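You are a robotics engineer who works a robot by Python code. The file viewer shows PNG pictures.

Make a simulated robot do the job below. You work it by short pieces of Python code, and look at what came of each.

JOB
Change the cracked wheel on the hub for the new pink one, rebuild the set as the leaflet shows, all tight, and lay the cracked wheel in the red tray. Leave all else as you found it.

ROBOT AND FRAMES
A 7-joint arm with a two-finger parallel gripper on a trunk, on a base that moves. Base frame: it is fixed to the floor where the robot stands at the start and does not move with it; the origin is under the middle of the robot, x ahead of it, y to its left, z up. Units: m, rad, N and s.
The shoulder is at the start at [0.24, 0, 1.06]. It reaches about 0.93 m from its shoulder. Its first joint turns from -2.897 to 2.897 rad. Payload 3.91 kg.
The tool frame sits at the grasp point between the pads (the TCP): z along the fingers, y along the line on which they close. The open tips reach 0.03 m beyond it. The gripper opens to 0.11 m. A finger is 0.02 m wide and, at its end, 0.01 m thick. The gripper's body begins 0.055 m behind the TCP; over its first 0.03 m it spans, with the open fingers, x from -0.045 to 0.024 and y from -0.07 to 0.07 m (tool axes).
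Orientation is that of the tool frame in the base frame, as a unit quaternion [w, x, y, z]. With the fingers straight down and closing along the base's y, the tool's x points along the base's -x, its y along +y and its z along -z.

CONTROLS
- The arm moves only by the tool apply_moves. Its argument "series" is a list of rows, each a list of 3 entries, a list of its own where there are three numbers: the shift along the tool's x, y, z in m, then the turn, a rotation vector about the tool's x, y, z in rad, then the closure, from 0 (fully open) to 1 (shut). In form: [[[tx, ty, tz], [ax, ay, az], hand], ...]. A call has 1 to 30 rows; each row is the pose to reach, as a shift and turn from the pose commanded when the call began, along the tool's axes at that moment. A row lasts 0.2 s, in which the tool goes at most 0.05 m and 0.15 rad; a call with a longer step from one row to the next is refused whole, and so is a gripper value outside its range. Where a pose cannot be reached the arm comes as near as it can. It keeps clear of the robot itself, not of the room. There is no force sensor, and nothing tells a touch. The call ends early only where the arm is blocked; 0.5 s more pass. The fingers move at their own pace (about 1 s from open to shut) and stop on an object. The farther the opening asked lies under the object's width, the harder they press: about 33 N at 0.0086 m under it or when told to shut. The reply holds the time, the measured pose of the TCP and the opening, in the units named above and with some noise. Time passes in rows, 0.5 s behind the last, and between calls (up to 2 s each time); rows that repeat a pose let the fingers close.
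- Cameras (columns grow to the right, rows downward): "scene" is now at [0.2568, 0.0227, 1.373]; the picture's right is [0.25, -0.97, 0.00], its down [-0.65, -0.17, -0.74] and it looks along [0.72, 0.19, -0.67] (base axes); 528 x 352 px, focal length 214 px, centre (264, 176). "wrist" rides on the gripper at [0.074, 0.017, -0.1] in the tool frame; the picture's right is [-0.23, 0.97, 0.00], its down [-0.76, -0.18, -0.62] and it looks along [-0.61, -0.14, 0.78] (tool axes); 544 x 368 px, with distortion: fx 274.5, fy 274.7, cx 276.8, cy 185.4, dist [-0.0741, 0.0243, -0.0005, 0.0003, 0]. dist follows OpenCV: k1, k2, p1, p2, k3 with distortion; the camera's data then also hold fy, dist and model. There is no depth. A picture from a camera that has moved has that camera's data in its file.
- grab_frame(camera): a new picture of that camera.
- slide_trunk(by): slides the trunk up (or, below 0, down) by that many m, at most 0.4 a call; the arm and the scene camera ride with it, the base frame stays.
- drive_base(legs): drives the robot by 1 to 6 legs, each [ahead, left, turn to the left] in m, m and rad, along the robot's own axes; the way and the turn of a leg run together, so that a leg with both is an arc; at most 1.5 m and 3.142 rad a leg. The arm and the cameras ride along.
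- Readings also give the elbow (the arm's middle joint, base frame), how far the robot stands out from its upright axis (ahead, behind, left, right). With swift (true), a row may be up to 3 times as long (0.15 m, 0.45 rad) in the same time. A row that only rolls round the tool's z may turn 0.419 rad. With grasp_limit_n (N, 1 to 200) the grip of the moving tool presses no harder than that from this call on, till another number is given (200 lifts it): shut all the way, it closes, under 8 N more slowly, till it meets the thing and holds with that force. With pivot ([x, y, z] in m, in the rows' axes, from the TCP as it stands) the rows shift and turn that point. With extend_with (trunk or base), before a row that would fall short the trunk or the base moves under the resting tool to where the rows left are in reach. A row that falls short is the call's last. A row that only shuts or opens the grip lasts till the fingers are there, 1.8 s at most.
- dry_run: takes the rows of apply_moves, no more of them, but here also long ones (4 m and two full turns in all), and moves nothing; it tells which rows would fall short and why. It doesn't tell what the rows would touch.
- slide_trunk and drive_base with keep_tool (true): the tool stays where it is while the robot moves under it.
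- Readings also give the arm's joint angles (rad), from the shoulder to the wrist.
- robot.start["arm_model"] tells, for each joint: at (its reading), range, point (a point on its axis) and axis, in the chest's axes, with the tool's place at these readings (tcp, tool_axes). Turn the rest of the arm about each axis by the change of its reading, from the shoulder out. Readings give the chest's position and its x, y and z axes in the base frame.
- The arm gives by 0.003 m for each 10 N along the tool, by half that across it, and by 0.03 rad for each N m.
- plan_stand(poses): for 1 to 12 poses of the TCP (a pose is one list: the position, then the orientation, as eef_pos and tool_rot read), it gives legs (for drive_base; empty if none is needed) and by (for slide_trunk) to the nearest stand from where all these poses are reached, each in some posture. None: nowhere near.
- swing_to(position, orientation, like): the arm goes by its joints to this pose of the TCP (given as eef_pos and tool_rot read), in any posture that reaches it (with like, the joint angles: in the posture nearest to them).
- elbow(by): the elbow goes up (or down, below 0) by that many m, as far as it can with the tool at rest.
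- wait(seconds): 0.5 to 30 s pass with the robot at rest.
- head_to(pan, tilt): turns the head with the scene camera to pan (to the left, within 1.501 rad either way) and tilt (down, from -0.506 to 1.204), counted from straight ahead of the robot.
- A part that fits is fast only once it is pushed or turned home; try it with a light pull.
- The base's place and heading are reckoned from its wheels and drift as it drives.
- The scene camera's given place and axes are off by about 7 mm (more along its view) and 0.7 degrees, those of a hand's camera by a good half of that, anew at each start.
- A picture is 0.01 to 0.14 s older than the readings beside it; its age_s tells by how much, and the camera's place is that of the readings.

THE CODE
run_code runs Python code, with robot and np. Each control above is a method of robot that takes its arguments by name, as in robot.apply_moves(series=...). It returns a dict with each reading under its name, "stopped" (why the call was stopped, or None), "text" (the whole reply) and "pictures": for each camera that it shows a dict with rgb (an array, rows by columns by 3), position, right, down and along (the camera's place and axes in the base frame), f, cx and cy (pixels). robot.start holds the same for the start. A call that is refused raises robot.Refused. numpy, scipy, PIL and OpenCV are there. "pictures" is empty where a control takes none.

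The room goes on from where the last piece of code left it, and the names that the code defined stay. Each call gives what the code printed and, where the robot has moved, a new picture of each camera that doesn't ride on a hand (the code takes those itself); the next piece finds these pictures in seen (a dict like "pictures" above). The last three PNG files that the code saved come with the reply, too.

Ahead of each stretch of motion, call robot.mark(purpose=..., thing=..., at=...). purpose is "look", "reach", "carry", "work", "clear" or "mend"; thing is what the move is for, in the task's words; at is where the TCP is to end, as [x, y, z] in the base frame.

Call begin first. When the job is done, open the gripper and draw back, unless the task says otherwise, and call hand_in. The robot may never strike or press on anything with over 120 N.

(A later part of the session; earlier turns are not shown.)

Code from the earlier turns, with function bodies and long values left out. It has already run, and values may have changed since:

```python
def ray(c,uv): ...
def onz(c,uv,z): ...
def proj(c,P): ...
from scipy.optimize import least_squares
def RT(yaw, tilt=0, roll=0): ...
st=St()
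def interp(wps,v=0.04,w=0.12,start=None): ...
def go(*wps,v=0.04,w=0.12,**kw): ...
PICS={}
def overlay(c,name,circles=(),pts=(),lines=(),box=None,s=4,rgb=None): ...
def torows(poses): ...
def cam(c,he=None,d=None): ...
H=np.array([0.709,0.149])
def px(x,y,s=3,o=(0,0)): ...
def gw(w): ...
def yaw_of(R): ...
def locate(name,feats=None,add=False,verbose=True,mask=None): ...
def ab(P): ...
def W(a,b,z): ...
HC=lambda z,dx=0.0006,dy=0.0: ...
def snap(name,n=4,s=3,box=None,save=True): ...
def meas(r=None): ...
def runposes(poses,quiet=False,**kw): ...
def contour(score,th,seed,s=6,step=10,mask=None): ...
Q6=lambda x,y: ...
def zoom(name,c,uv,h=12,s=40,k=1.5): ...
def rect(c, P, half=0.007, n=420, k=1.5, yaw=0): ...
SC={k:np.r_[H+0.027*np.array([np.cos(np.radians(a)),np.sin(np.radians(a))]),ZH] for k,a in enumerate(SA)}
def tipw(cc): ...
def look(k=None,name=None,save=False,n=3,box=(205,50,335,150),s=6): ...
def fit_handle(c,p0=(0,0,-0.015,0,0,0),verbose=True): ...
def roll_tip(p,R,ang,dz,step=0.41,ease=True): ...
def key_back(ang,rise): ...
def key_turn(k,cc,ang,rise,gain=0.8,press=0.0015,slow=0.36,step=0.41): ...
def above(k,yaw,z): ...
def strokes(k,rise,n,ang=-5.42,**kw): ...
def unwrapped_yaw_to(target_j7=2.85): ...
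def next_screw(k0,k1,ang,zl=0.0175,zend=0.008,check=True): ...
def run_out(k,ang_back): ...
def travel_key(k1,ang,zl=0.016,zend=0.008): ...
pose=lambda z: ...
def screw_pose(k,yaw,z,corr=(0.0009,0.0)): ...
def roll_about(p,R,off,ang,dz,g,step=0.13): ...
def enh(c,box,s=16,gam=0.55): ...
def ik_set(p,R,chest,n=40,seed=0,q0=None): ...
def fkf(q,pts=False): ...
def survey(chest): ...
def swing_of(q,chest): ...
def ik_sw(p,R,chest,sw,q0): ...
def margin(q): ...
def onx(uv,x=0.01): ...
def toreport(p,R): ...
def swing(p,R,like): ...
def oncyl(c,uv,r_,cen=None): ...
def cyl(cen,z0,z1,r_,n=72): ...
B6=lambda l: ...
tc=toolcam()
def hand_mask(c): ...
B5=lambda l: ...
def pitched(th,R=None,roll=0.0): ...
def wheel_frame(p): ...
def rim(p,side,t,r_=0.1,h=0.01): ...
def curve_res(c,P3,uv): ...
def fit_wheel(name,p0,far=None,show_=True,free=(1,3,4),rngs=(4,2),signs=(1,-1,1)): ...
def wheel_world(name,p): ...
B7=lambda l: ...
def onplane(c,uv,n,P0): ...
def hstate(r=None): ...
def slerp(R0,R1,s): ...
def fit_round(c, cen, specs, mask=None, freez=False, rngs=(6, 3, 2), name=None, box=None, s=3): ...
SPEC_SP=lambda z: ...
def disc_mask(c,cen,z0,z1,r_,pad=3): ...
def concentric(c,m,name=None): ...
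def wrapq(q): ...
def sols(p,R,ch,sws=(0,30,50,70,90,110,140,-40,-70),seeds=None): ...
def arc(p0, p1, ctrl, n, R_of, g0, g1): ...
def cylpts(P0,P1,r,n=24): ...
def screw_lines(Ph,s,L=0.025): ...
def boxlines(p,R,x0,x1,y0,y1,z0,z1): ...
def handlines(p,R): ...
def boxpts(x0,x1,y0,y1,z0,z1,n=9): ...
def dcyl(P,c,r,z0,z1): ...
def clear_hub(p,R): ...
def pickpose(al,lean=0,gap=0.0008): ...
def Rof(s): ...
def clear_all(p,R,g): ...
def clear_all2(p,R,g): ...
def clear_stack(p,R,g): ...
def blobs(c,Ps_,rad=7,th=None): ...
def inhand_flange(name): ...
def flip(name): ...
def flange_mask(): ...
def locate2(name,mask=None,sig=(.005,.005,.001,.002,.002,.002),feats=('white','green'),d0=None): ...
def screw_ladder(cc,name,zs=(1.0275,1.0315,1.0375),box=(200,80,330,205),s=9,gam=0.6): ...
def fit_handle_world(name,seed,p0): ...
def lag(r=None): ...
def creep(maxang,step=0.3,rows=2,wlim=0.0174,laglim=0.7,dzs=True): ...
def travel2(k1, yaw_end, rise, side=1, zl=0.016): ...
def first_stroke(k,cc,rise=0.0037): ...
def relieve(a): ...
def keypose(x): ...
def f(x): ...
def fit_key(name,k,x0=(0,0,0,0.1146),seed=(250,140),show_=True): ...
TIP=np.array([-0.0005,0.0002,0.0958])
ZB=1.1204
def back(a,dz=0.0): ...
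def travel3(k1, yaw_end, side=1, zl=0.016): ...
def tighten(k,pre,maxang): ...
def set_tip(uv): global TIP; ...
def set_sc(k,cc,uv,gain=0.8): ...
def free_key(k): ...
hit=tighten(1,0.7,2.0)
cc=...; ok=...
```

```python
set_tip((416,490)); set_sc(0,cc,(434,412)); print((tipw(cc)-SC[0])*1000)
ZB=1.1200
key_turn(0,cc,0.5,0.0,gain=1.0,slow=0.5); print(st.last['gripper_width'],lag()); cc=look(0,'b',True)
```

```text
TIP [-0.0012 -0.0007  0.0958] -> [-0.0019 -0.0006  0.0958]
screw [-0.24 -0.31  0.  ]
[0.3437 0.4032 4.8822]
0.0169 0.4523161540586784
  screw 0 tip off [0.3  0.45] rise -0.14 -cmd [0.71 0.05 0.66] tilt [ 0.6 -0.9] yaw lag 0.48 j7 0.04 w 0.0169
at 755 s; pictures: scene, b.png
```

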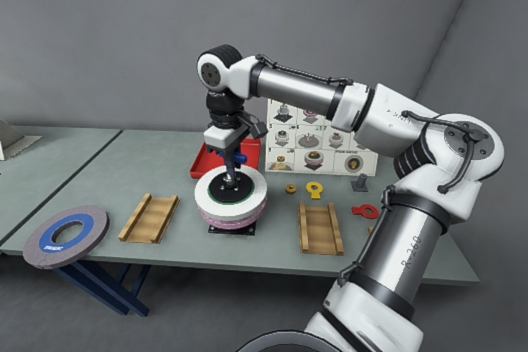

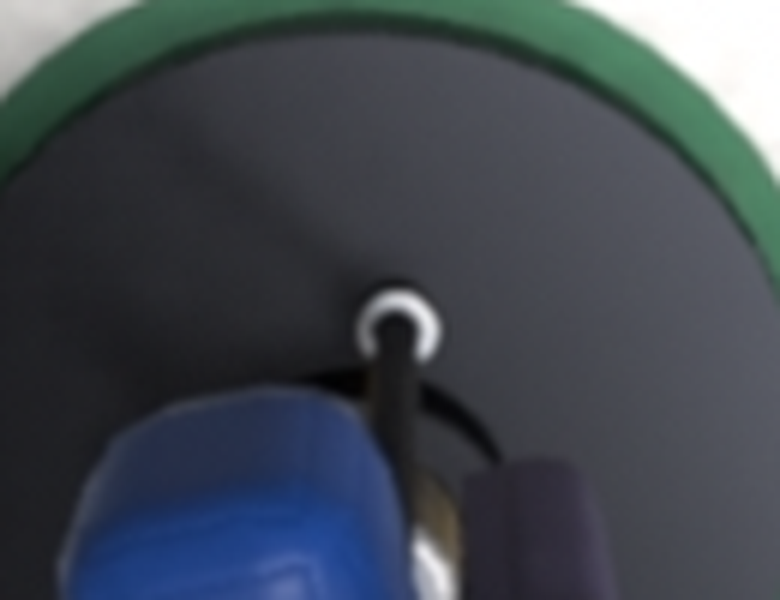

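```python
r=runposes(roll_tip(st.p,st.R,0.7,-0.0005,step=0.145,ease=False),quiet=True); print('  pre',r['gripper_width'],round(lag(),2))
tot,hit=creep(2.0,step=0.2,rows=2,wlim=0.01735,laglim=1.25,dzs=False); cc=look(0,'b',True); print(hit)
if hit and st.last['gripper_width']>0.0172:
    ok=free_key(0); print(ok,yaw_of(st.R))
```

```text
pre 0.0169 0.65
  +0.20 w 0.0169 lag 0.65 j7 0.930 z -1.5
  +0.40 w 0.0169 lag 0.54 j7 1.136 z -1.5
  +0.60 w 0.0169 lag 0.60 j7 1.332 z 0.6
  +0.80 w 0.0169 lag 0.60 j7 1.532 z 0.6
  +1.00 w 0.0175 lag 1.56 j7 1.717 z -1.5
  screw 0 tip off [0.07 0.2 ] rise -0.3 -cmd [ 0.01 -0.2   1.  ] tilt [ 4.9 -1.3] yaw lag 1.64 j7 1.717 w 0.0175
True
  screw 0 tip off [0.22 1.43] rise 5.51 -cmd [ 1.24  0.85 -0.49] tilt [-5.9  1.2] yaw lag -0.19 j7 1.421 w 0.0174
True 0.7163290032322901
at 762 s; pictures: scene, b.png
```

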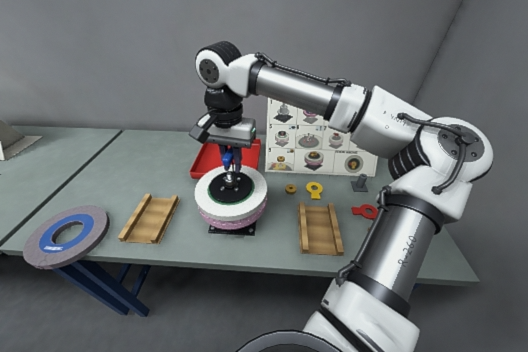

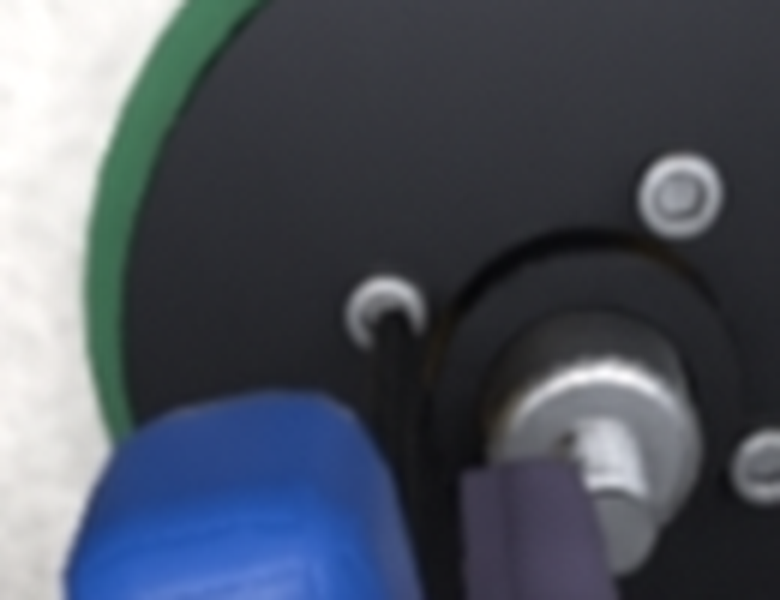

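```python
TUBE2=np.array([0.9464,-0.2427])
RK=RT(100.35); p1=np.r_[TUBE2-(RK@TIP)[:2],0.9365+0.0958+0.012]
robot.mark(purpose='carry',thing='T-handle key back to its stand',at=[TUBE2[0],TUBE2[1],0.984])
y0=yaw_of(st.R); p0=st.p+[0,0,0.012]; n=18
ps=[(p0,st.R,1.0)]+arc(p0,p1,[p0+[0,-0.03,0.03],p1+[-0.06,0.08,0.12],p1+[0,0,0.05]],n,lambda s:RT(y0+(100.35-y0)*np.clip((s*n)/(n-3),0,1)),1.0,1.0)
print([np.round(ab(p+R@TIP),3).tolist() for p,R,g in ps])
dr=robot.dry_run(series=torows(ps))['text']; print(dr)
if 'every row' in dr:
    r=runposes(ps); c=snap('k30',n=8,save=False); cc=cam(c)
    overlay(cc,'t.png',circles=[(*TUBE2,0.9365,0.012),(*TUBE2,0.9365,0.005)],pts=[tipw(cc)],box=(245,65,305,125),s=15)
```

```text
[[-0.019, -0.019, 1.042], [-0.014, -0.043, 1.052], [-0.005, -0.068, 1.056], [0.005, -0.093, 1.057], [0.016, -0.118, 1.058], [0.027, -0.143, 1.058], [0.038, -0.167, 1.057], [0.049, -0.192, 1.055], [0.06, -0.216, 1.052], [0.071, -0.24, 1.049], [0.083, -0.265, 1.045], [0.094, -0.289, 1.04], [0.105, -0.313, 1.033], [0.116, -0.336, 1.026], [0.127, -0.359, 1.017], [0.138, -0.382, 1.006], [0.148, -0.403, 0.992], [0.157, -0.42, 0.974], [0.161, -0.429, 0.948]]
every row is in reach
t 766.2 pos [ 0.9482 -0.2436  1.0428] err_mm [ 2.1  1.1 -1.5] rot err [-0.002  0.004  0.001] w 0.0174 stop None q [0.747, 1.716, -1.459, 0.951, 1.623, -1.749, -1.536]
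at 766 s; pictures: scene, t.png
```

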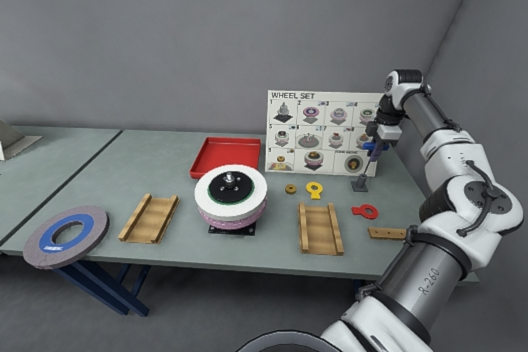

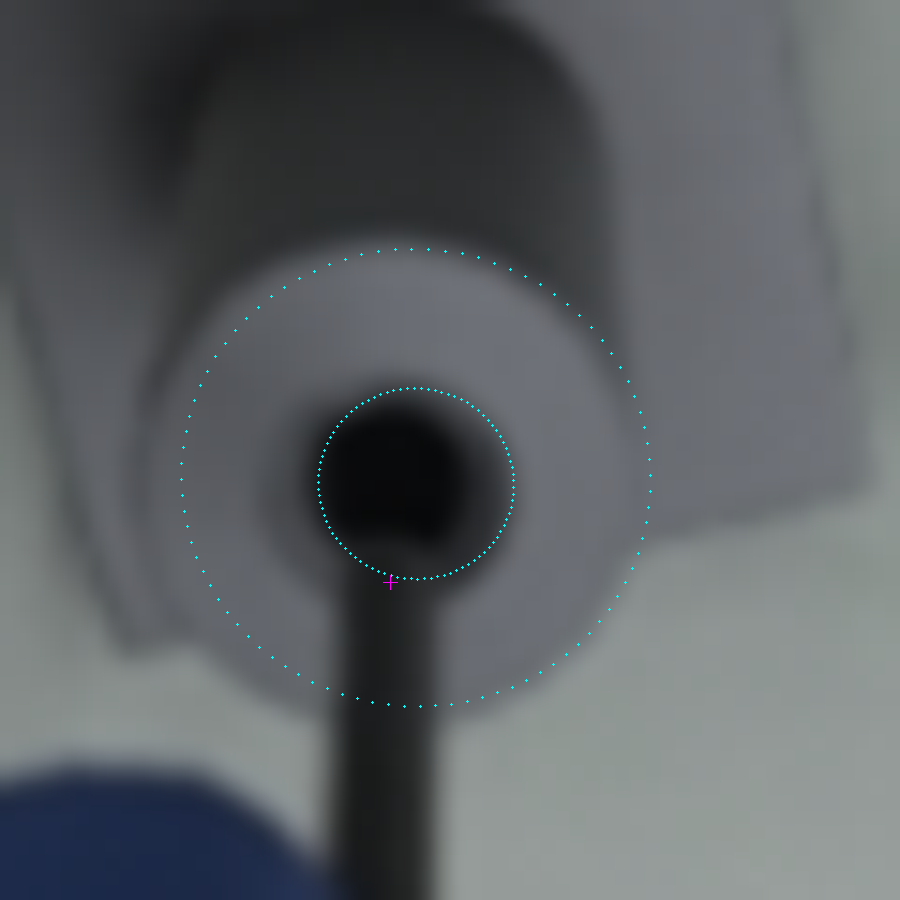

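```python
Tb=onz(cc,px(395,490,15,(245,65)),0.9365); d=(Tb-tipw(cc))[:2]; print(Tb,d*1000)
xy=st.p[:2]+d
r=go((np.r_[xy,1.036],None,1.0,0.005),(np.r_[xy,1.02],None,1.0,0.008))
if abs(meas()[0][2]-st.p[2])<0.003:
    r=go((np.r_[xy,0.990],None,1.0,0.015),(np.r_[xy,0.9838],None,1.0,0.004))
    c=snap('k31',n=3,save=False); print(cam(c)['tp'])
    if abs(meas()[0][2]-st.p[2])<0.003:
        robot.mark(purpose='clear',thing='T-handle key',at=[xy[0],xy[1],1.06])
        r=runposes([(st.p,st.R,gw(0.024)),(st.p,st.R,gw(0.034))],quiet=True)
        r=go((np.r_[xy,1.058],None,gw(0.045),0.02))
        c=snap('k32',n=6,s=2); cc=cam(c)
```

```text
[ 0.9475 -0.2425  0.9365] [-0.114 -0.746]
t 767.4 pos [ 0.9473 -0.2442  1.018 ] err_mm [ 1.3  1.2 -2. ] rot err [-0.003 -0.    -0.001] w 0.0174 stop None q [0.759, 1.679, -1.464, 0.979, 1.599, -1.721, -1.525]
t 768.6 pos [ 0.9477 -0.2447  0.9823] err_mm [ 1.7  0.7 -1.5] rot err [-0.003 -0.    -0.001] w 0.0174 stop None q [0.771, 1.635, -1.499, 1.009, 1.585, -1.669, -1.513]
[ 0.9475 -0.2436  0.9825]
t 770.8 pos [ 0.9479 -0.2439  1.0568] err_mm [ 1.9  1.5 -1.2] rot err [-0.002  0.001 -0.001] w 0.0453 stop None q [0.74, 1.733, -1.445, 0.932, 1.625, -1.768, -1.545]
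at 771 s; pictures: scene, k32.png
```

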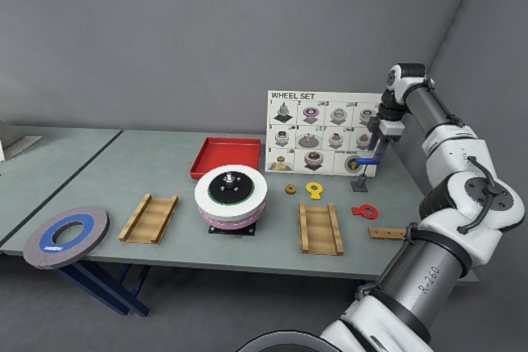

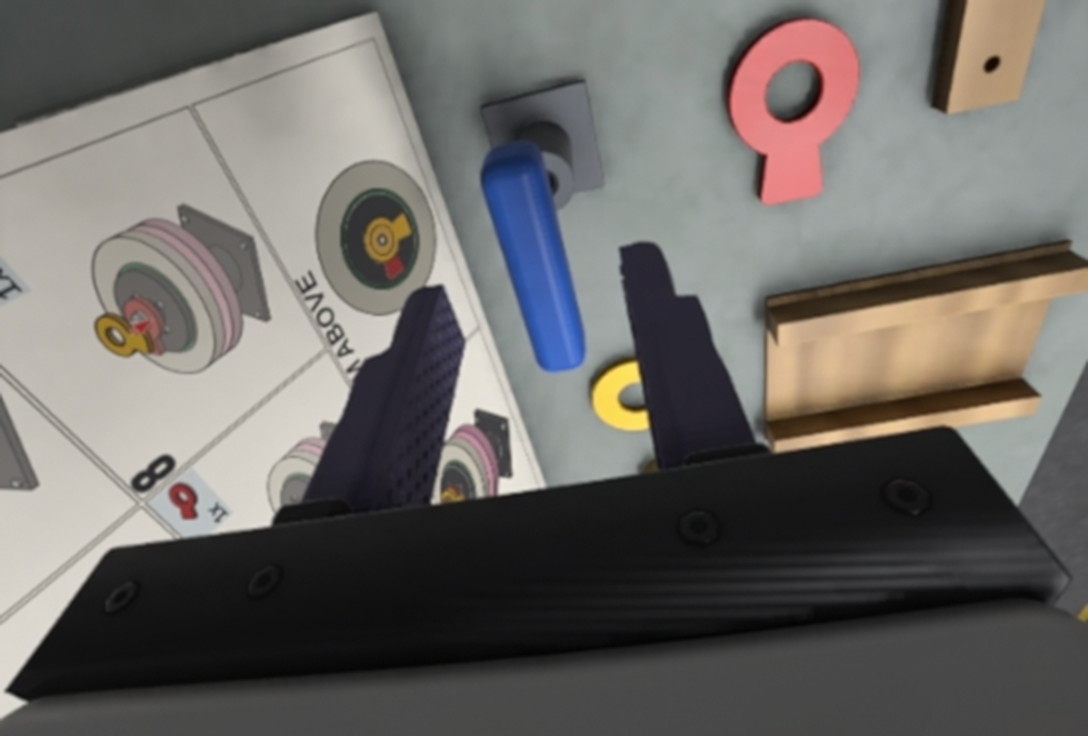

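```python
def fit_weight(name,col,cen,z,show_=True,mask=None):
    c=PICS[name]; cc=cam(c); a=c['rgb'].astype(float)
    sc_=(a[...,0]-a[...,1]) if col=='red' else (np.minimum(a[...,0],a[...,1])-a[...,2])
    m=hand_mask(c) if mask is None else mask
    # seed on the ring
    t=np.linspace(0,2*np.pi,24,endpoint=False); uv=proj(cc,np.c_[cen[0]+0.021*np.cos(t),cen[1]+0.021*np.sin(t),np.full(24,z)])
    val=np.array([sc_[int(round(v)),int(round(u))] if 0<=v<367 and 0<=u<543 else -99 for u,v in uv]); seed=uv[val.argmax()]
    E=contour(sc_,0.5*np.percentile(val,80),seed,step=6,mask=m); P=np.array([onz(cc,x,z)[:2] for x in E])
    f=lambda p:np.hypot(*(P-p[:2]).T)-p[2]
    s_=least_squares(f,np.r_[cen[:2],0.029],loss='cauchy',f_scale=0.0004); C=s_.x[:2]
    rr=np.hypot(*(P-C).T); L=P[rr>0.034]-C; an=np.arctan2(L[:,1],L[:,0]); a0=np.arctan2(np.sin(an).mean(),np.cos(an).mean()); da=(an-a0+np.pi)%(2*np.pi)-np.pi
    ax=np.array([np.cos(a0),np.sin(a0)]); lat=L@np.array([-ax[1],ax[0]]); lon=L@ax; sel=(lon>0.036)&(lon<lon.max()-0.003)
    if (lat[sel]>0).any() and (lat[sel]<0).any():
        k1=np.polyfit(lon[sel&(lat>0)],lat[sel&(lat>0)],1); k2=np.polyfit(lon[sel&(lat<0)],lat[sel&(lat<0)],1); a0+=(np.polyval(k1,0.042)+np.polyval(k2,0.042))/2/0.042
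    print(name,col,'centre',C.round(4),ab(np.r_[C,z])[:2],'r',s_.x[2].round(4),'lobe',round(np.degrees(a0)%360,1),'reach',lon.max().round(4))
    if show_: overlay(cc,'t.png',circles=[(*C,z,0.029),(*C,z,0.0125)],lines=[np.array([[*C,z],[*(C+0.055*np.array([np.cos(a0),np.sin(a0)])),z]])],s=3)
    return C,np.degrees(a0)%360
fit_weight('r1','red',H,1.0395,False); fit_weight('y1','yellow',H,1.0475,False)
Cr,ar=fit_weight('k32','red',W(0.045,-0.43,0),0.888,False)
RR=RT(ar); robot.mark(purpose='reach',thing='red weight',at=[Cr[0],Cr[1],0.911])
p1=np.r_[Cr-[0.0012,0.001],0.955]
ps=arc(st.p,p1,[np.r_[p1[:2],1.075]],8,lambda s:slerp(RK,RR,s),st.g,gw(0.072))
r=runposes(ps); c=snap('r10',n=6,save=False); cc=cam(c)
Cr,ar=fit_weight('r10','red',Cr,0.888); print('tool - weight',np.round(1000*(cc['tp'][:2]-Cr),2),yaw_of(cc['tR']),cc['tp'][2])
```

```text
r1 red centre [0.7109 0.1505] [-0.0002  0.0005] r 0.0291 lobe 100.5 reach 0.0523
y1 yellow centre [0.7105 0.15  ] [-0.0006  0.0001] r 0.0292 lobe 190.9 reach 0.0518
k32 red centre [ 0.8341 -0.2643] [ 0.0465 -0.4296] r 0.0291 lobe 100.3 reach 0.0522
t 772.9 pos [ 0.8346 -0.265   0.9545] err_mm [ 1.7  0.3 -0.5] rot err [-0.004 -0.005 -0.003] w 0.0726 stop None q [1.14, 1.585, -1.501, 1.566, 1.58, -1.639, -1.323]
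r10 red centre [ 0.8335 -0.2638] [ 0.046  -0.4291] r 0.029 lobe 100.4 reach 0.0526
tool - weight [ 0.78 -1.04] 100.21789311465484 0.9545819562586574
at 773 s; pictures: scene, t.png
```

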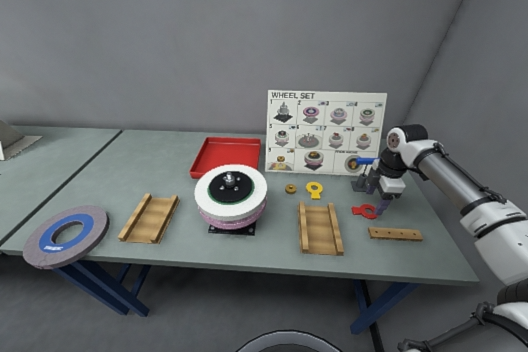

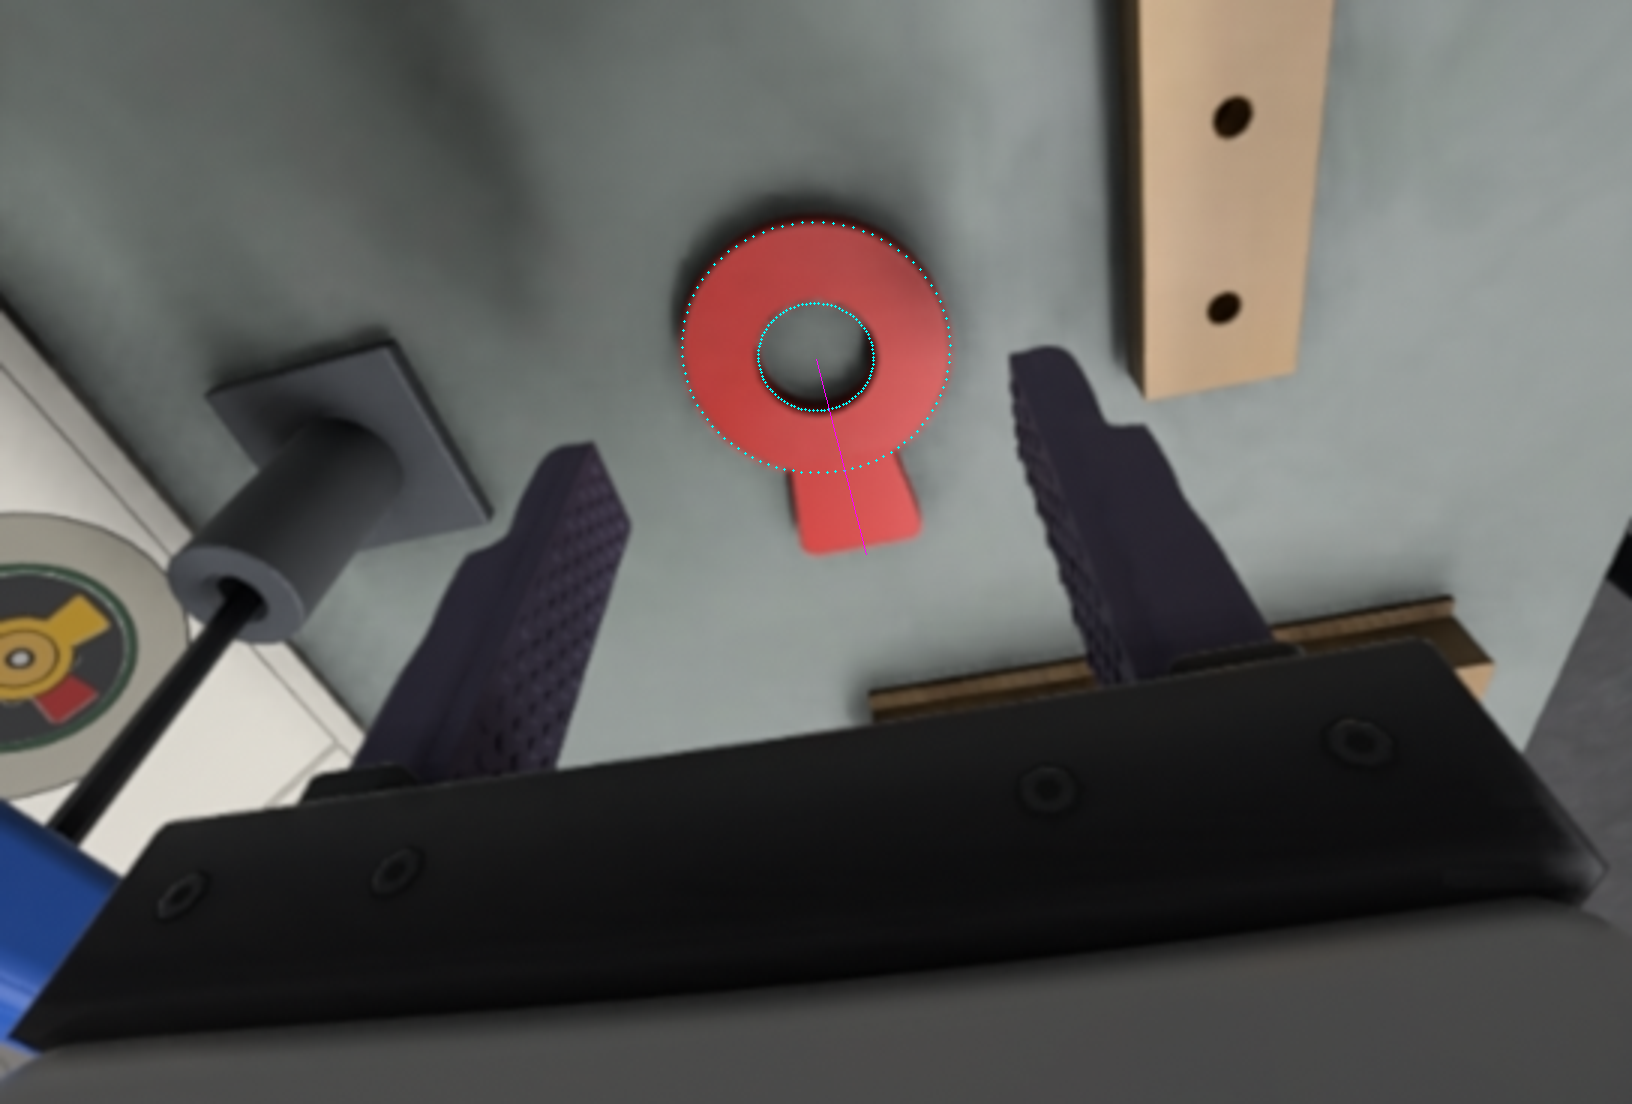

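```python
pR=np.r_[st.p[:2]+(Cr-cc['tp'][:2]),0.9115]
r=go((pR+[0,0,0.006],RR,gw(0.070),0.02),(pR,RR,gw(0.066),0.006))
r=runposes([(pR,RR,gw(0.06)),(pR,RR,1.0)]); c=snap('r11',n=4,save=False); cc=cam(c); print(cc['tp'])
Cr2,ar2=fit_weight('r11','red',Cr,0.888,False)
RIN=cc['tR'].T@(np.r_[Cr2,0.888]-cc['tp']); print('in hand',RIN, ar2-yaw_of(cc['tR']))
assert 0.055<r['gripper_width']<0.059
robot.mark(purpose='carry',thing='red weight',at=HC(1.0627).tolist())
YR=100.4-(ar2-yaw_of(cc['tR'])); RRH=RT(YR)
XYr=H-(RRH@RIN)[:2]-np.array([0.0007,0.0003])
top=np.r_[XYr,1.112]; p0=pR+[0,0,0.012]
ps=[(p0,RR,1.0)]+arc(p0,top,[p0+[-0.01,0.01,0.17],top+[0.05,-0.2,0.03],top+[0.003,-0.02,0.02]],15,lambda s:slerp(RR,RRH,s),1.0,1.0)
ps+=interp([(np.r_[XYr,1.10],RRH,1.0,0.012),(np.r_[XYr,1.083],RRH,1.0,0.009)],start=ps[-1])
print([np.round(ab(p),3).tolist() for p,R,g in ps])
r=runposes(ps); c=snap('r12',n=8,s=2); cc=locate('r12')
print('weight - H',np.round(1000*((cc['tp']+cc['tR']@RIN)[:2]-H),2))
```

```text
t 774.0 pos [ 0.8345 -0.2632  0.9099] err_mm [ 2.4  1.1 -1.6] rot err [-0.004 -0.002 -0.003] w 0.0663 stop None q [1.141, 1.543, -1.56, 1.574, 1.538, -1.581, -1.318]
t 775.6 pos [ 0.8345 -0.2634  0.9099] err_mm [ 2.4  0.9 -1.6] rot err [ 0.     0.    -0.001] w 0.0571 stop None q [1.141, 1.541, -1.559, 1.571, 1.539, -1.583, -1.321]
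[ 0.8335 -0.2642  0.9104]
r11 red centre [ 0.8338 -0.2641] [ 0.0463 -0.4294] r 0.0288 lobe 100.9 reach 0.0523
in hand [-0.0001 -0.0003  0.0224] 0.6598606753020135
[[0.045, -0.429, 0.924], [0.043, -0.423, 0.958], [0.04, -0.41, 0.99], [0.037, -0.391, 1.019], [0.033, -0.366, 1.044], [0.03, -0.338, 1.064], [0.026, -0.307, 1.081], [0.022, -0.275, 1.094], [0.019, -0.242, 1.105], [0.015, -0.208, 1.113], [0.012, -0.173, 1.119], [0.009, -0.138, 1.123], [0.006, -0.103, 1.125], [0.003, -0.068, 1.125], [0.0, -0.033, 1.122], [-0.001, -0.0, 1.112], [-0.001, -0.0, 1.1], [-0.001, -0.0, 1.092], [-0.001, -0.0, 1.083]]
t 779.8 pos [0.7115 0.1518 1.0808] err_mm [ 1.3  2.3 -2.2] rot err [-0.001 -0.002 -0.001] w 0.0571 stop None q [0.494, 1.918, -1.401, 1.868, 1.95, -1.627, -0.328]
r12 tool [0.7113 0.1502 1.0814] -cmd [ 1.17  0.68 -1.64] -H [0.18 0.23] z axis [ 0.001  -0.0032 -1.    ] yaw 99.7 d [-0.1 -1.3  0.2  0.5  0.1  0. ] [('white', 51), ('green', 59)]
weight - H [0.49 0.31]
at 780 s; pictures: scene, r12.png
```

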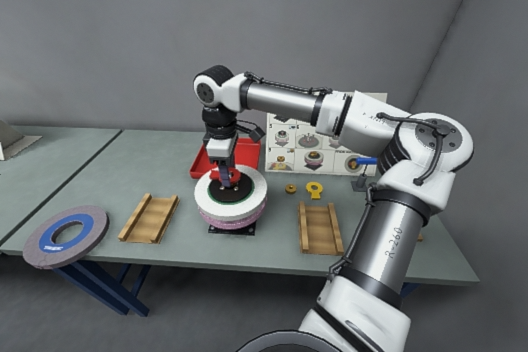

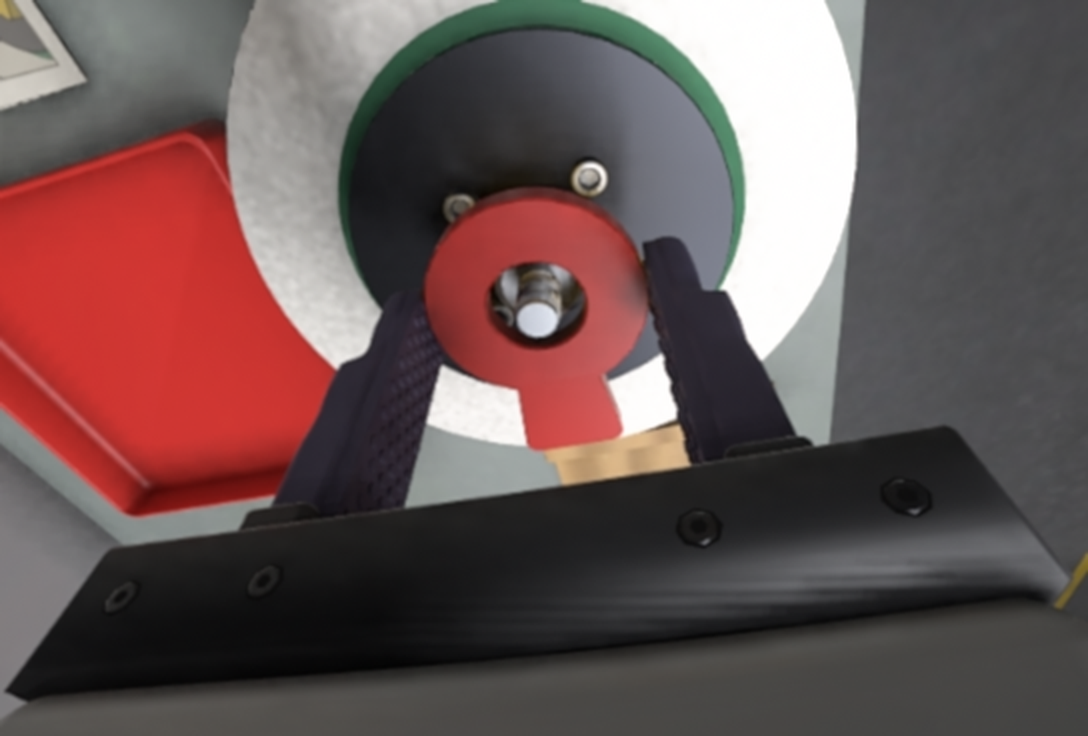

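```python
XYr=XYr+[-0.0003,0]
r=go((np.r_[XYr,1.074],RRH,1.0,0.003),(np.r_[XYr,1.0625],RRH,1.0,0.004)); c=snap('r13',n=4,save=False); cc=locate('r13')
if cc['tp'][2]<1.0635:
    robot.mark(purpose='clear',thing='red weight',at=np.r_[XYr,1.11].tolist())
    r=runposes([(np.r_[XYr,1.0632],RRH,gw(0.068))],quiet=True)
    r=go((np.r_[XYr,1.11],RRH,gw(0.072),0.016)); c=snap('r14',n=6,save=False); cc=locate('r14')
    fit_weight('r14','red',H,1.0395)
```

```text
t 781.5 pos [0.7128 0.1508 1.0617] err_mm [ 2.9  1.3 -0.8] rot err [-0.001 -0.002 -0.001] w 0.0571 stop None q [0.494, 1.89, -1.428, 1.89, 1.916, -1.604, -0.316]
r13 tool [0.7111 0.1502 1.0619] -cmd [ 1.19  0.66 -0.56] -H [-0.1   0.21] z axis [ 0.0008 -0.0042 -1.    ] yaw 99.71 d [-0.6 -1.1 -0.4  0.1  1.2 -0. ] [('white', 41), ('green', 55)]
t 783.4 pos [0.7117 0.151  1.1096] err_mm [ 1.8  1.5 -0.4] rot err [-0.002  0.001 -0.001] w 0.0723 stop None q [0.49, 1.941, -1.353, 1.833, 1.984, -1.674, -0.339]
r14 tool [0.7104 0.1499 1.1099] -cmd [ 0.55  0.36 -0.11] -H [-0.74 -0.09] z axis [ 0.0006 -0.0039 -1.    ] yaw 99.73 d [-0.5 -1.4 -0.   0.1  0.2 -0. ] [('white', 63), ('green', 77)]
r14 red centre [0.7113 0.1498] [ 0.0001 -0.0002] r 0.0292 lobe 100.3 reach 0.0522
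at 783 s; pictures: scene, t.png
```

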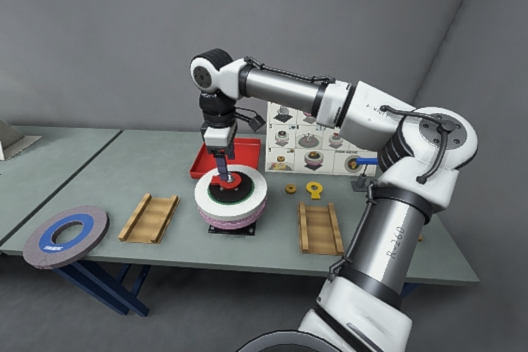

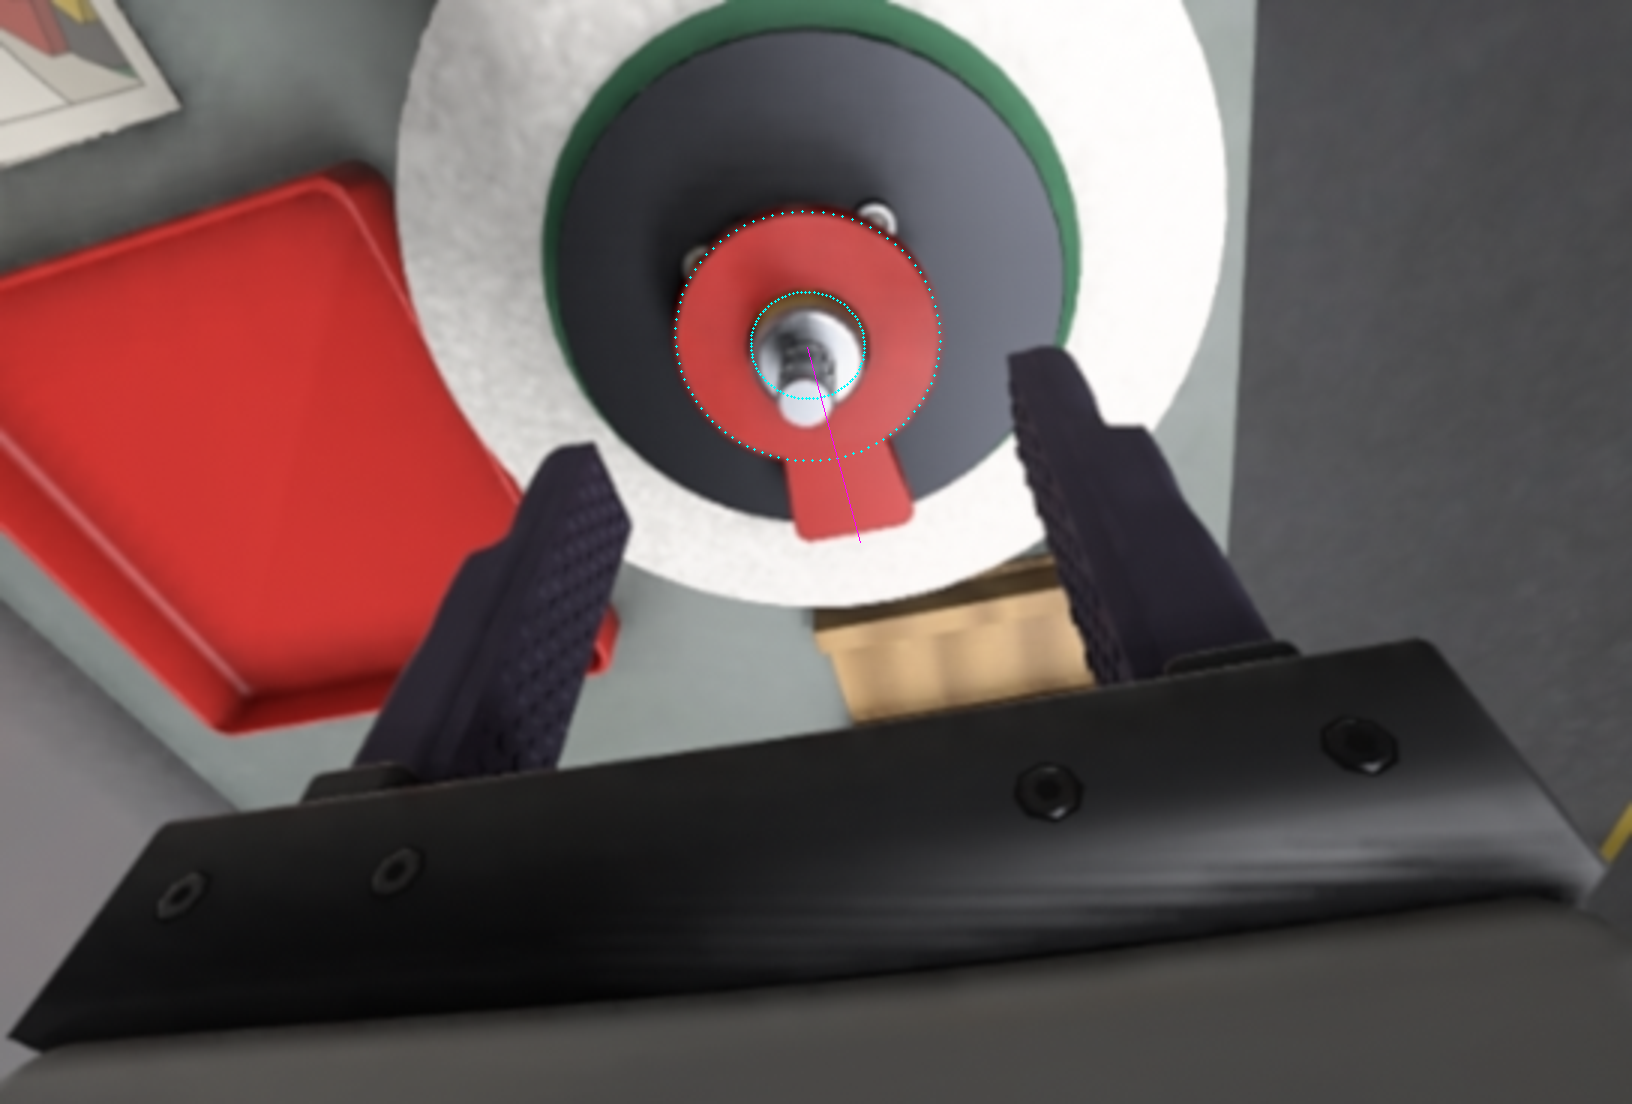

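```python
RY=RT(10.5); Cy=W(0.139,-0.2645,0)[:2]
robot.mark(purpose='reach',thing='yellow weight',at=[Cy[0],Cy[1],0.9125])
p1=np.r_[Cy-[0.0012,0.001],0.957]; n=14
ps=arc(st.p,p1,[st.p+[0.05,-0.09,0.02],p1+[-0.03,0.03,0.15]],n,lambda s:RT(YR+(10.5-YR)*min(1,s*n/(n-2))),st.g,gw(0.072))
print(np.min([clear_stack(*x) for x in ps],0),[np.round(ab(p),3).tolist() for p,R,g in ps])
r=runposes(ps); c=snap('y10',n=6,save=False); cc=cam(c)
Cy,ay=fit_weight('y10','yellow',Cy,0.888); print('tool - weight',np.round(1000*(cc['tp'][:2]-Cy),2),yaw_of(cc['tR']),cc['tp'][2])
```

```text
[61. 20. 17.] [[0.008, -0.025, 1.114], [0.018, -0.049, 1.116], [0.029, -0.074, 1.116], [0.04, -0.097, 1.114], [0.052, -0.121, 1.109], [0.064, -0.143, 1.102], [0.076, -0.165, 1.093], [0.088, -0.186, 1.081], [0.099, -0.205, 1.066], [0.11, -0.222, 1.048], [0.119, -0.236, 1.028], [0.127, -0.249, 1.006], [0.133, -0.258, 0.982], [0.138, -0.265, 0.957]]
t 786.7 pos [ 0.8978 -0.0857  0.9556] err_mm [ 3.6  0.5 -1.4] rot err [-0.     0.002  0.003] w 0.0723 stop None q [0.745, 1.745, -1.681, 1.44, 1.759, -1.485, 0.49]
y10 yellow centre [ 0.8974 -0.0843] [ 0.1411 -0.264 ] r 0.0291 lobe 190.7 reach 0.0522
tool - weight [-0.53 -0.89] 10.723167697192125 0.9561616831892282
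at 787 s; pictures: scene, t.png
```

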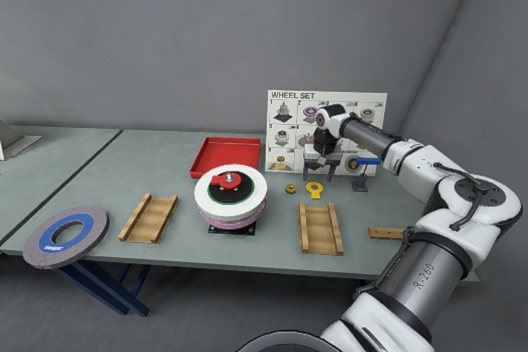

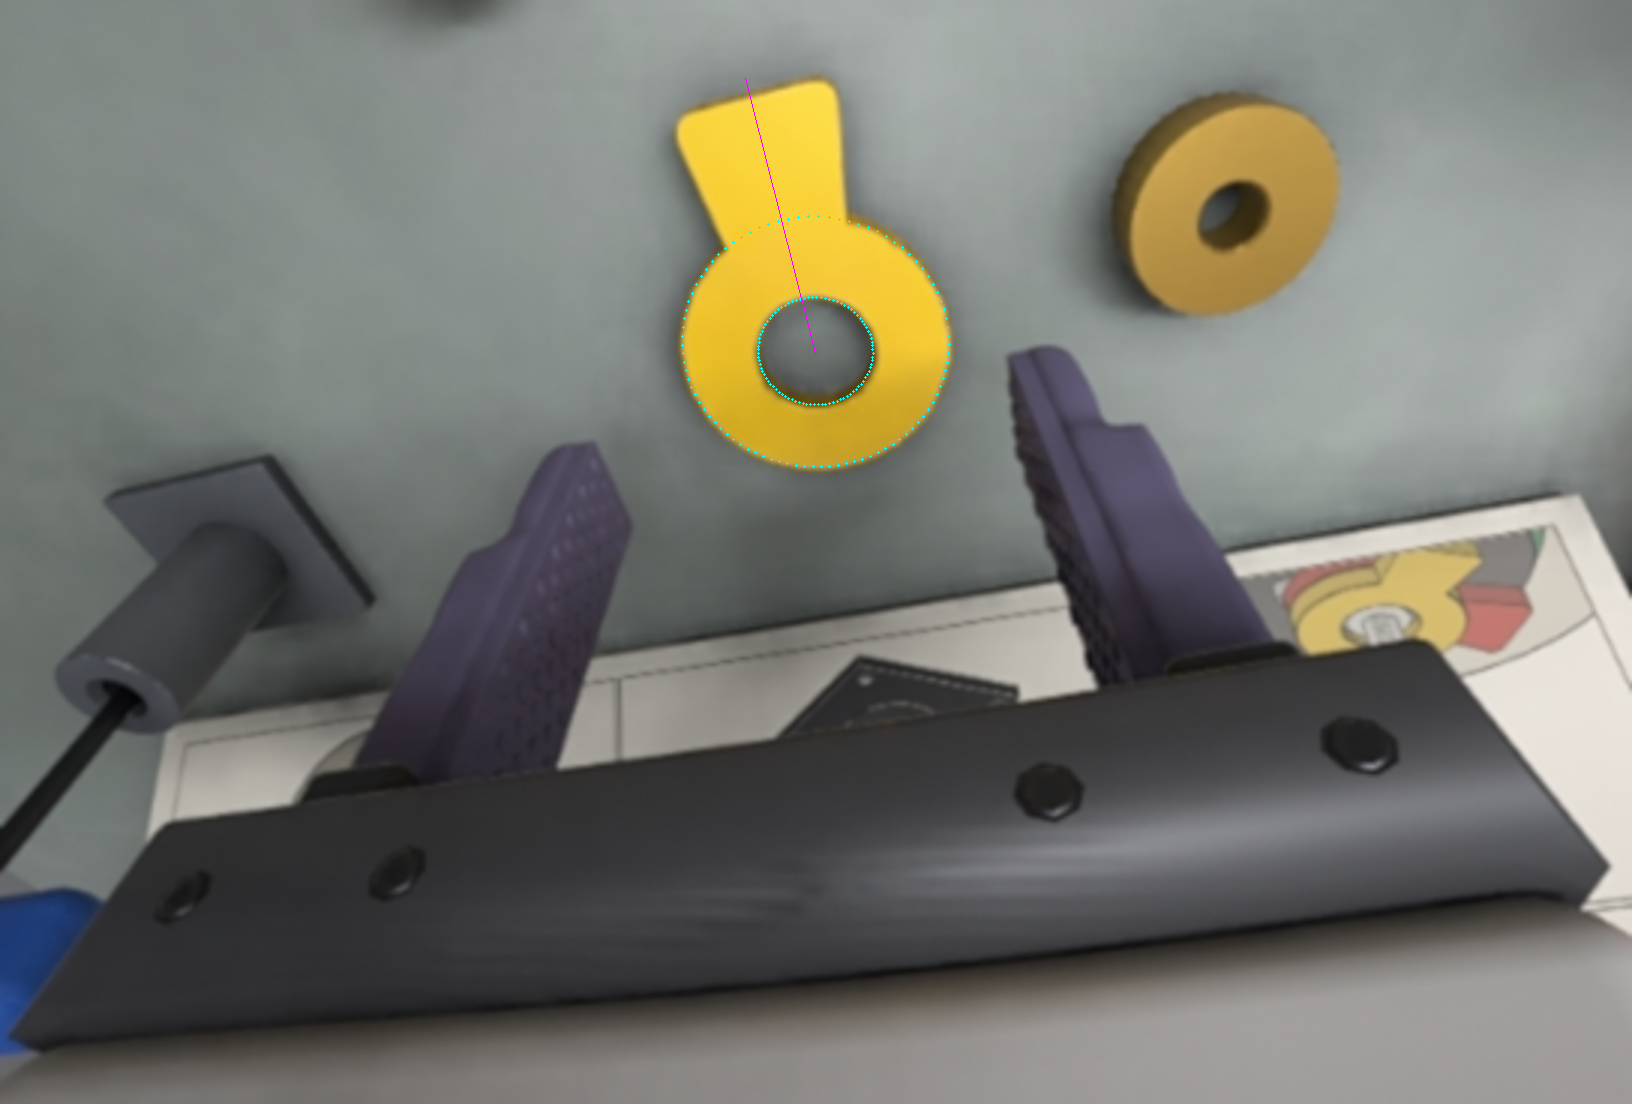

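```python
pY=np.r_[st.p[:2]+(Cy-cc['tp'][:2]),0.9132]
r=go((pY+[0,0,0.006],RY,gw(0.070),0.02),(pY,RY,gw(0.066),0.006))
r=runposes([(pY,RY,gw(0.06)),(pY,RY,1.0)]); c=snap('y11',n=4,save=False); cc=cam(c); print(cc['tp'])
Cy2,ay2=fit_weight('y11','yellow',Cy,0.888,False)
YIN=cc['tR'].T@(np.r_[Cy2,0.888]-cc['tp']); print('in hand',YIN, ay2-yaw_of(cc['tR']))
assert 0.055<r['gripper_width']<0.059
robot.mark(purpose='carry',thing='yellow weight',at=HC(1.072).tolist())
YY=190.6-(ay2-yaw_of(cc['tR'])); RYH=RT(YY)
XYy=H-(RYH@YIN)[:2]-np.array([0.0010,0.0004])
top=np.r_[XYy,1.114]; p0=pY+[0,0,0.012]
ps=[(p0,RY,1.0)]+arc(p0,top,[p0+[-0.005,0.005,0.19],top+[0.08,-0.11,0.03],top+[0.01,-0.015,0.02]],12,lambda s:slerp(RY,RYH,s),1.0,1.0)
ps+=interp([(np.r_[XYy,1.10],RYH,1.0,0.014),(np.r_[XYy,1.085],RYH,1.0,0.008)],start=ps[-1])
print([np.round(ab(p),3).tolist() for p,R,g in ps])
r=runposes(ps); c=snap('y12',n=8,s=2); cc=locate('y12')
print('weight - H',np.round(1000*((cc['tp']+cc['tR']@YIN)[:2]-H),2))
```

```text
t 787.9 pos [ 0.8971 -0.084   0.9111] err_mm [ 2.3  1.4 -2.1] rot err [0.    0.    0.003] w 0.0661 stop None q [0.738, 1.677, -1.719, 1.443, 1.696, -1.438, 0.501]
t 789.2 pos [ 0.8971 -0.084   0.9112] err_mm [ 2.3  1.4 -2. ] rot err [0.002 0.    0.003] w 0.0571 stop None q [0.738, 1.676, -1.717, 1.443, 1.698, -1.44, 0.501]
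[ 0.8965 -0.0835  0.9116]
y11 yellow centre [ 0.8925 -0.0838] [ 0.1364 -0.2626] r 0.0266 lobe 191.6 reach 0.0483
in hand [0.0039 0.0004 0.0236] 180.8778107905041
[[0.138, -0.264, 0.925], [0.137, -0.262, 0.96], [0.133, -0.255, 0.993], [0.126, -0.243, 1.025], [0.117, -0.226, 1.054], [0.106, -0.204, 1.078], [0.093, -0.179, 1.098], [0.078, -0.151, 1.112], [0.063, -0.122, 1.122], [0.047, -0.091, 1.127], [0.032, -0.06, 1.129], [0.017, -0.03, 1.126], [0.003, -0.001, 1.114], [0.003, -0.001, 1.1], [0.003, -0.001, 1.092], [0.003, -0.001, 1.085]]
t 792.8 pos [0.7156 0.1513 1.0826] err_mm [ 1.5  1.5 -2.4] rot err [-0.002 -0.     0.003] w 0.0571 stop None q [0.49, 1.911, -1.401, 1.855, 1.946, -1.632, 1.232]
y12 tool [0.7145 0.1508 1.0834] -cmd [ 0.35  0.96 -1.57] -H [3.3 0.8] z axis [-0.0007 -0.0019 -1.    ] yaw 9.9 d [-1.  -0.7  0.1  0.4  0.2  0. ] [('white', 58), ('green', 54)]
weight - H [-0.67  0.5 ]
at 793 s; pictures: scene, y12.png
```

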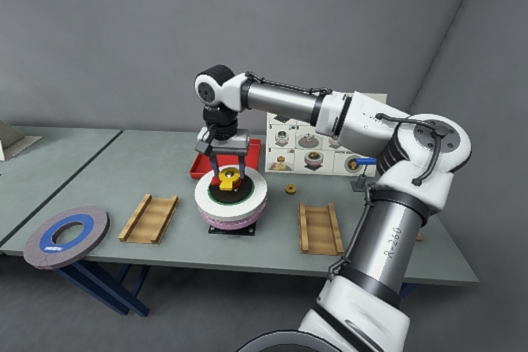

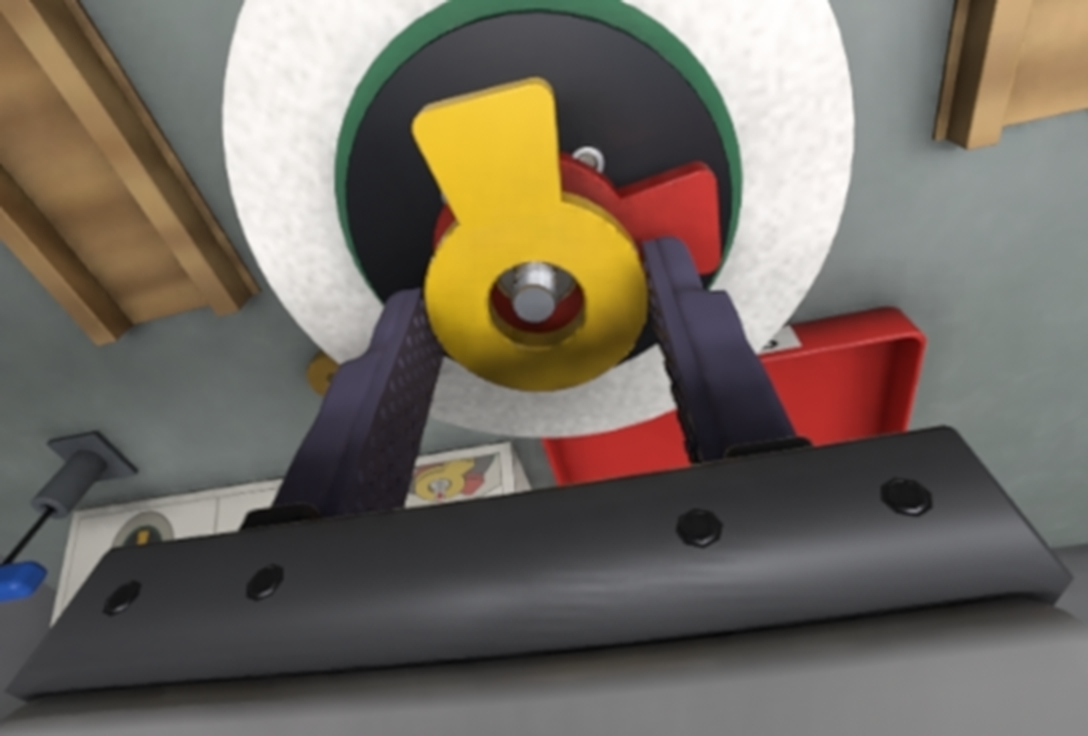

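```python
c=PICS['y12']; cc=cam(c); a=c['rgb'].astype(float); sY=(a[...,1]-a[...,2])/(a[...,0]+20)
zt=cc['tp'][2]-0.0236
E=contour(sY,0.33,(250,125),step=6,mask=hand_mask(c)); P=np.array([onz(cc,x,zt)[:2] for x in E])
s_=least_squares(lambda p:np.hypot(*(P-p[:2]).T)-0.0291,cc['tp'][:2],loss='cauchy',f_scale=0.0003); C=s_.x
rr=np.hypot(*(P-C).T); L=P[rr>0.036]-C; a0=np.radians(190.6); lat=L@np.array([-np.sin(a0),np.cos(a0)]); lon=L@np.array([np.cos(a0),np.sin(a0)]); sel=lon<0.048
k1=np.polyfit(lon[sel&(lat>0)],lat[sel&(lat>0)],1); k2=np.polyfit(lon[sel&(lat<0)],lat[sel&(lat<0)],1); a1=a0+(np.polyval(k1,0.042)+np.polyval(k2,0.042))/2/0.042
YIN=cc['tR'].T@(np.r_[C,zt]-cc['tp']); print('in hand',YIN,'weight - H',np.round(1000*(C-H),2),'lobe',np.degrees(a1))
overlay(cc,'t.png',circles=[(*C,zt,0.0291),(*C,zt,0.0127),(*H,1.064,0.005)],lines=[np.array([[*C,zt],[*(C+0.055*np.array([np.cos(a1),np.sin(a1)])),zt]])],box=(190,25,370,210),s=6)
```

```text
in hand [0.0003 0.0001 0.0236] weight - H [2.96 0.77] lobe 190.42225323604038
at 793 s; pictures: t.png
```

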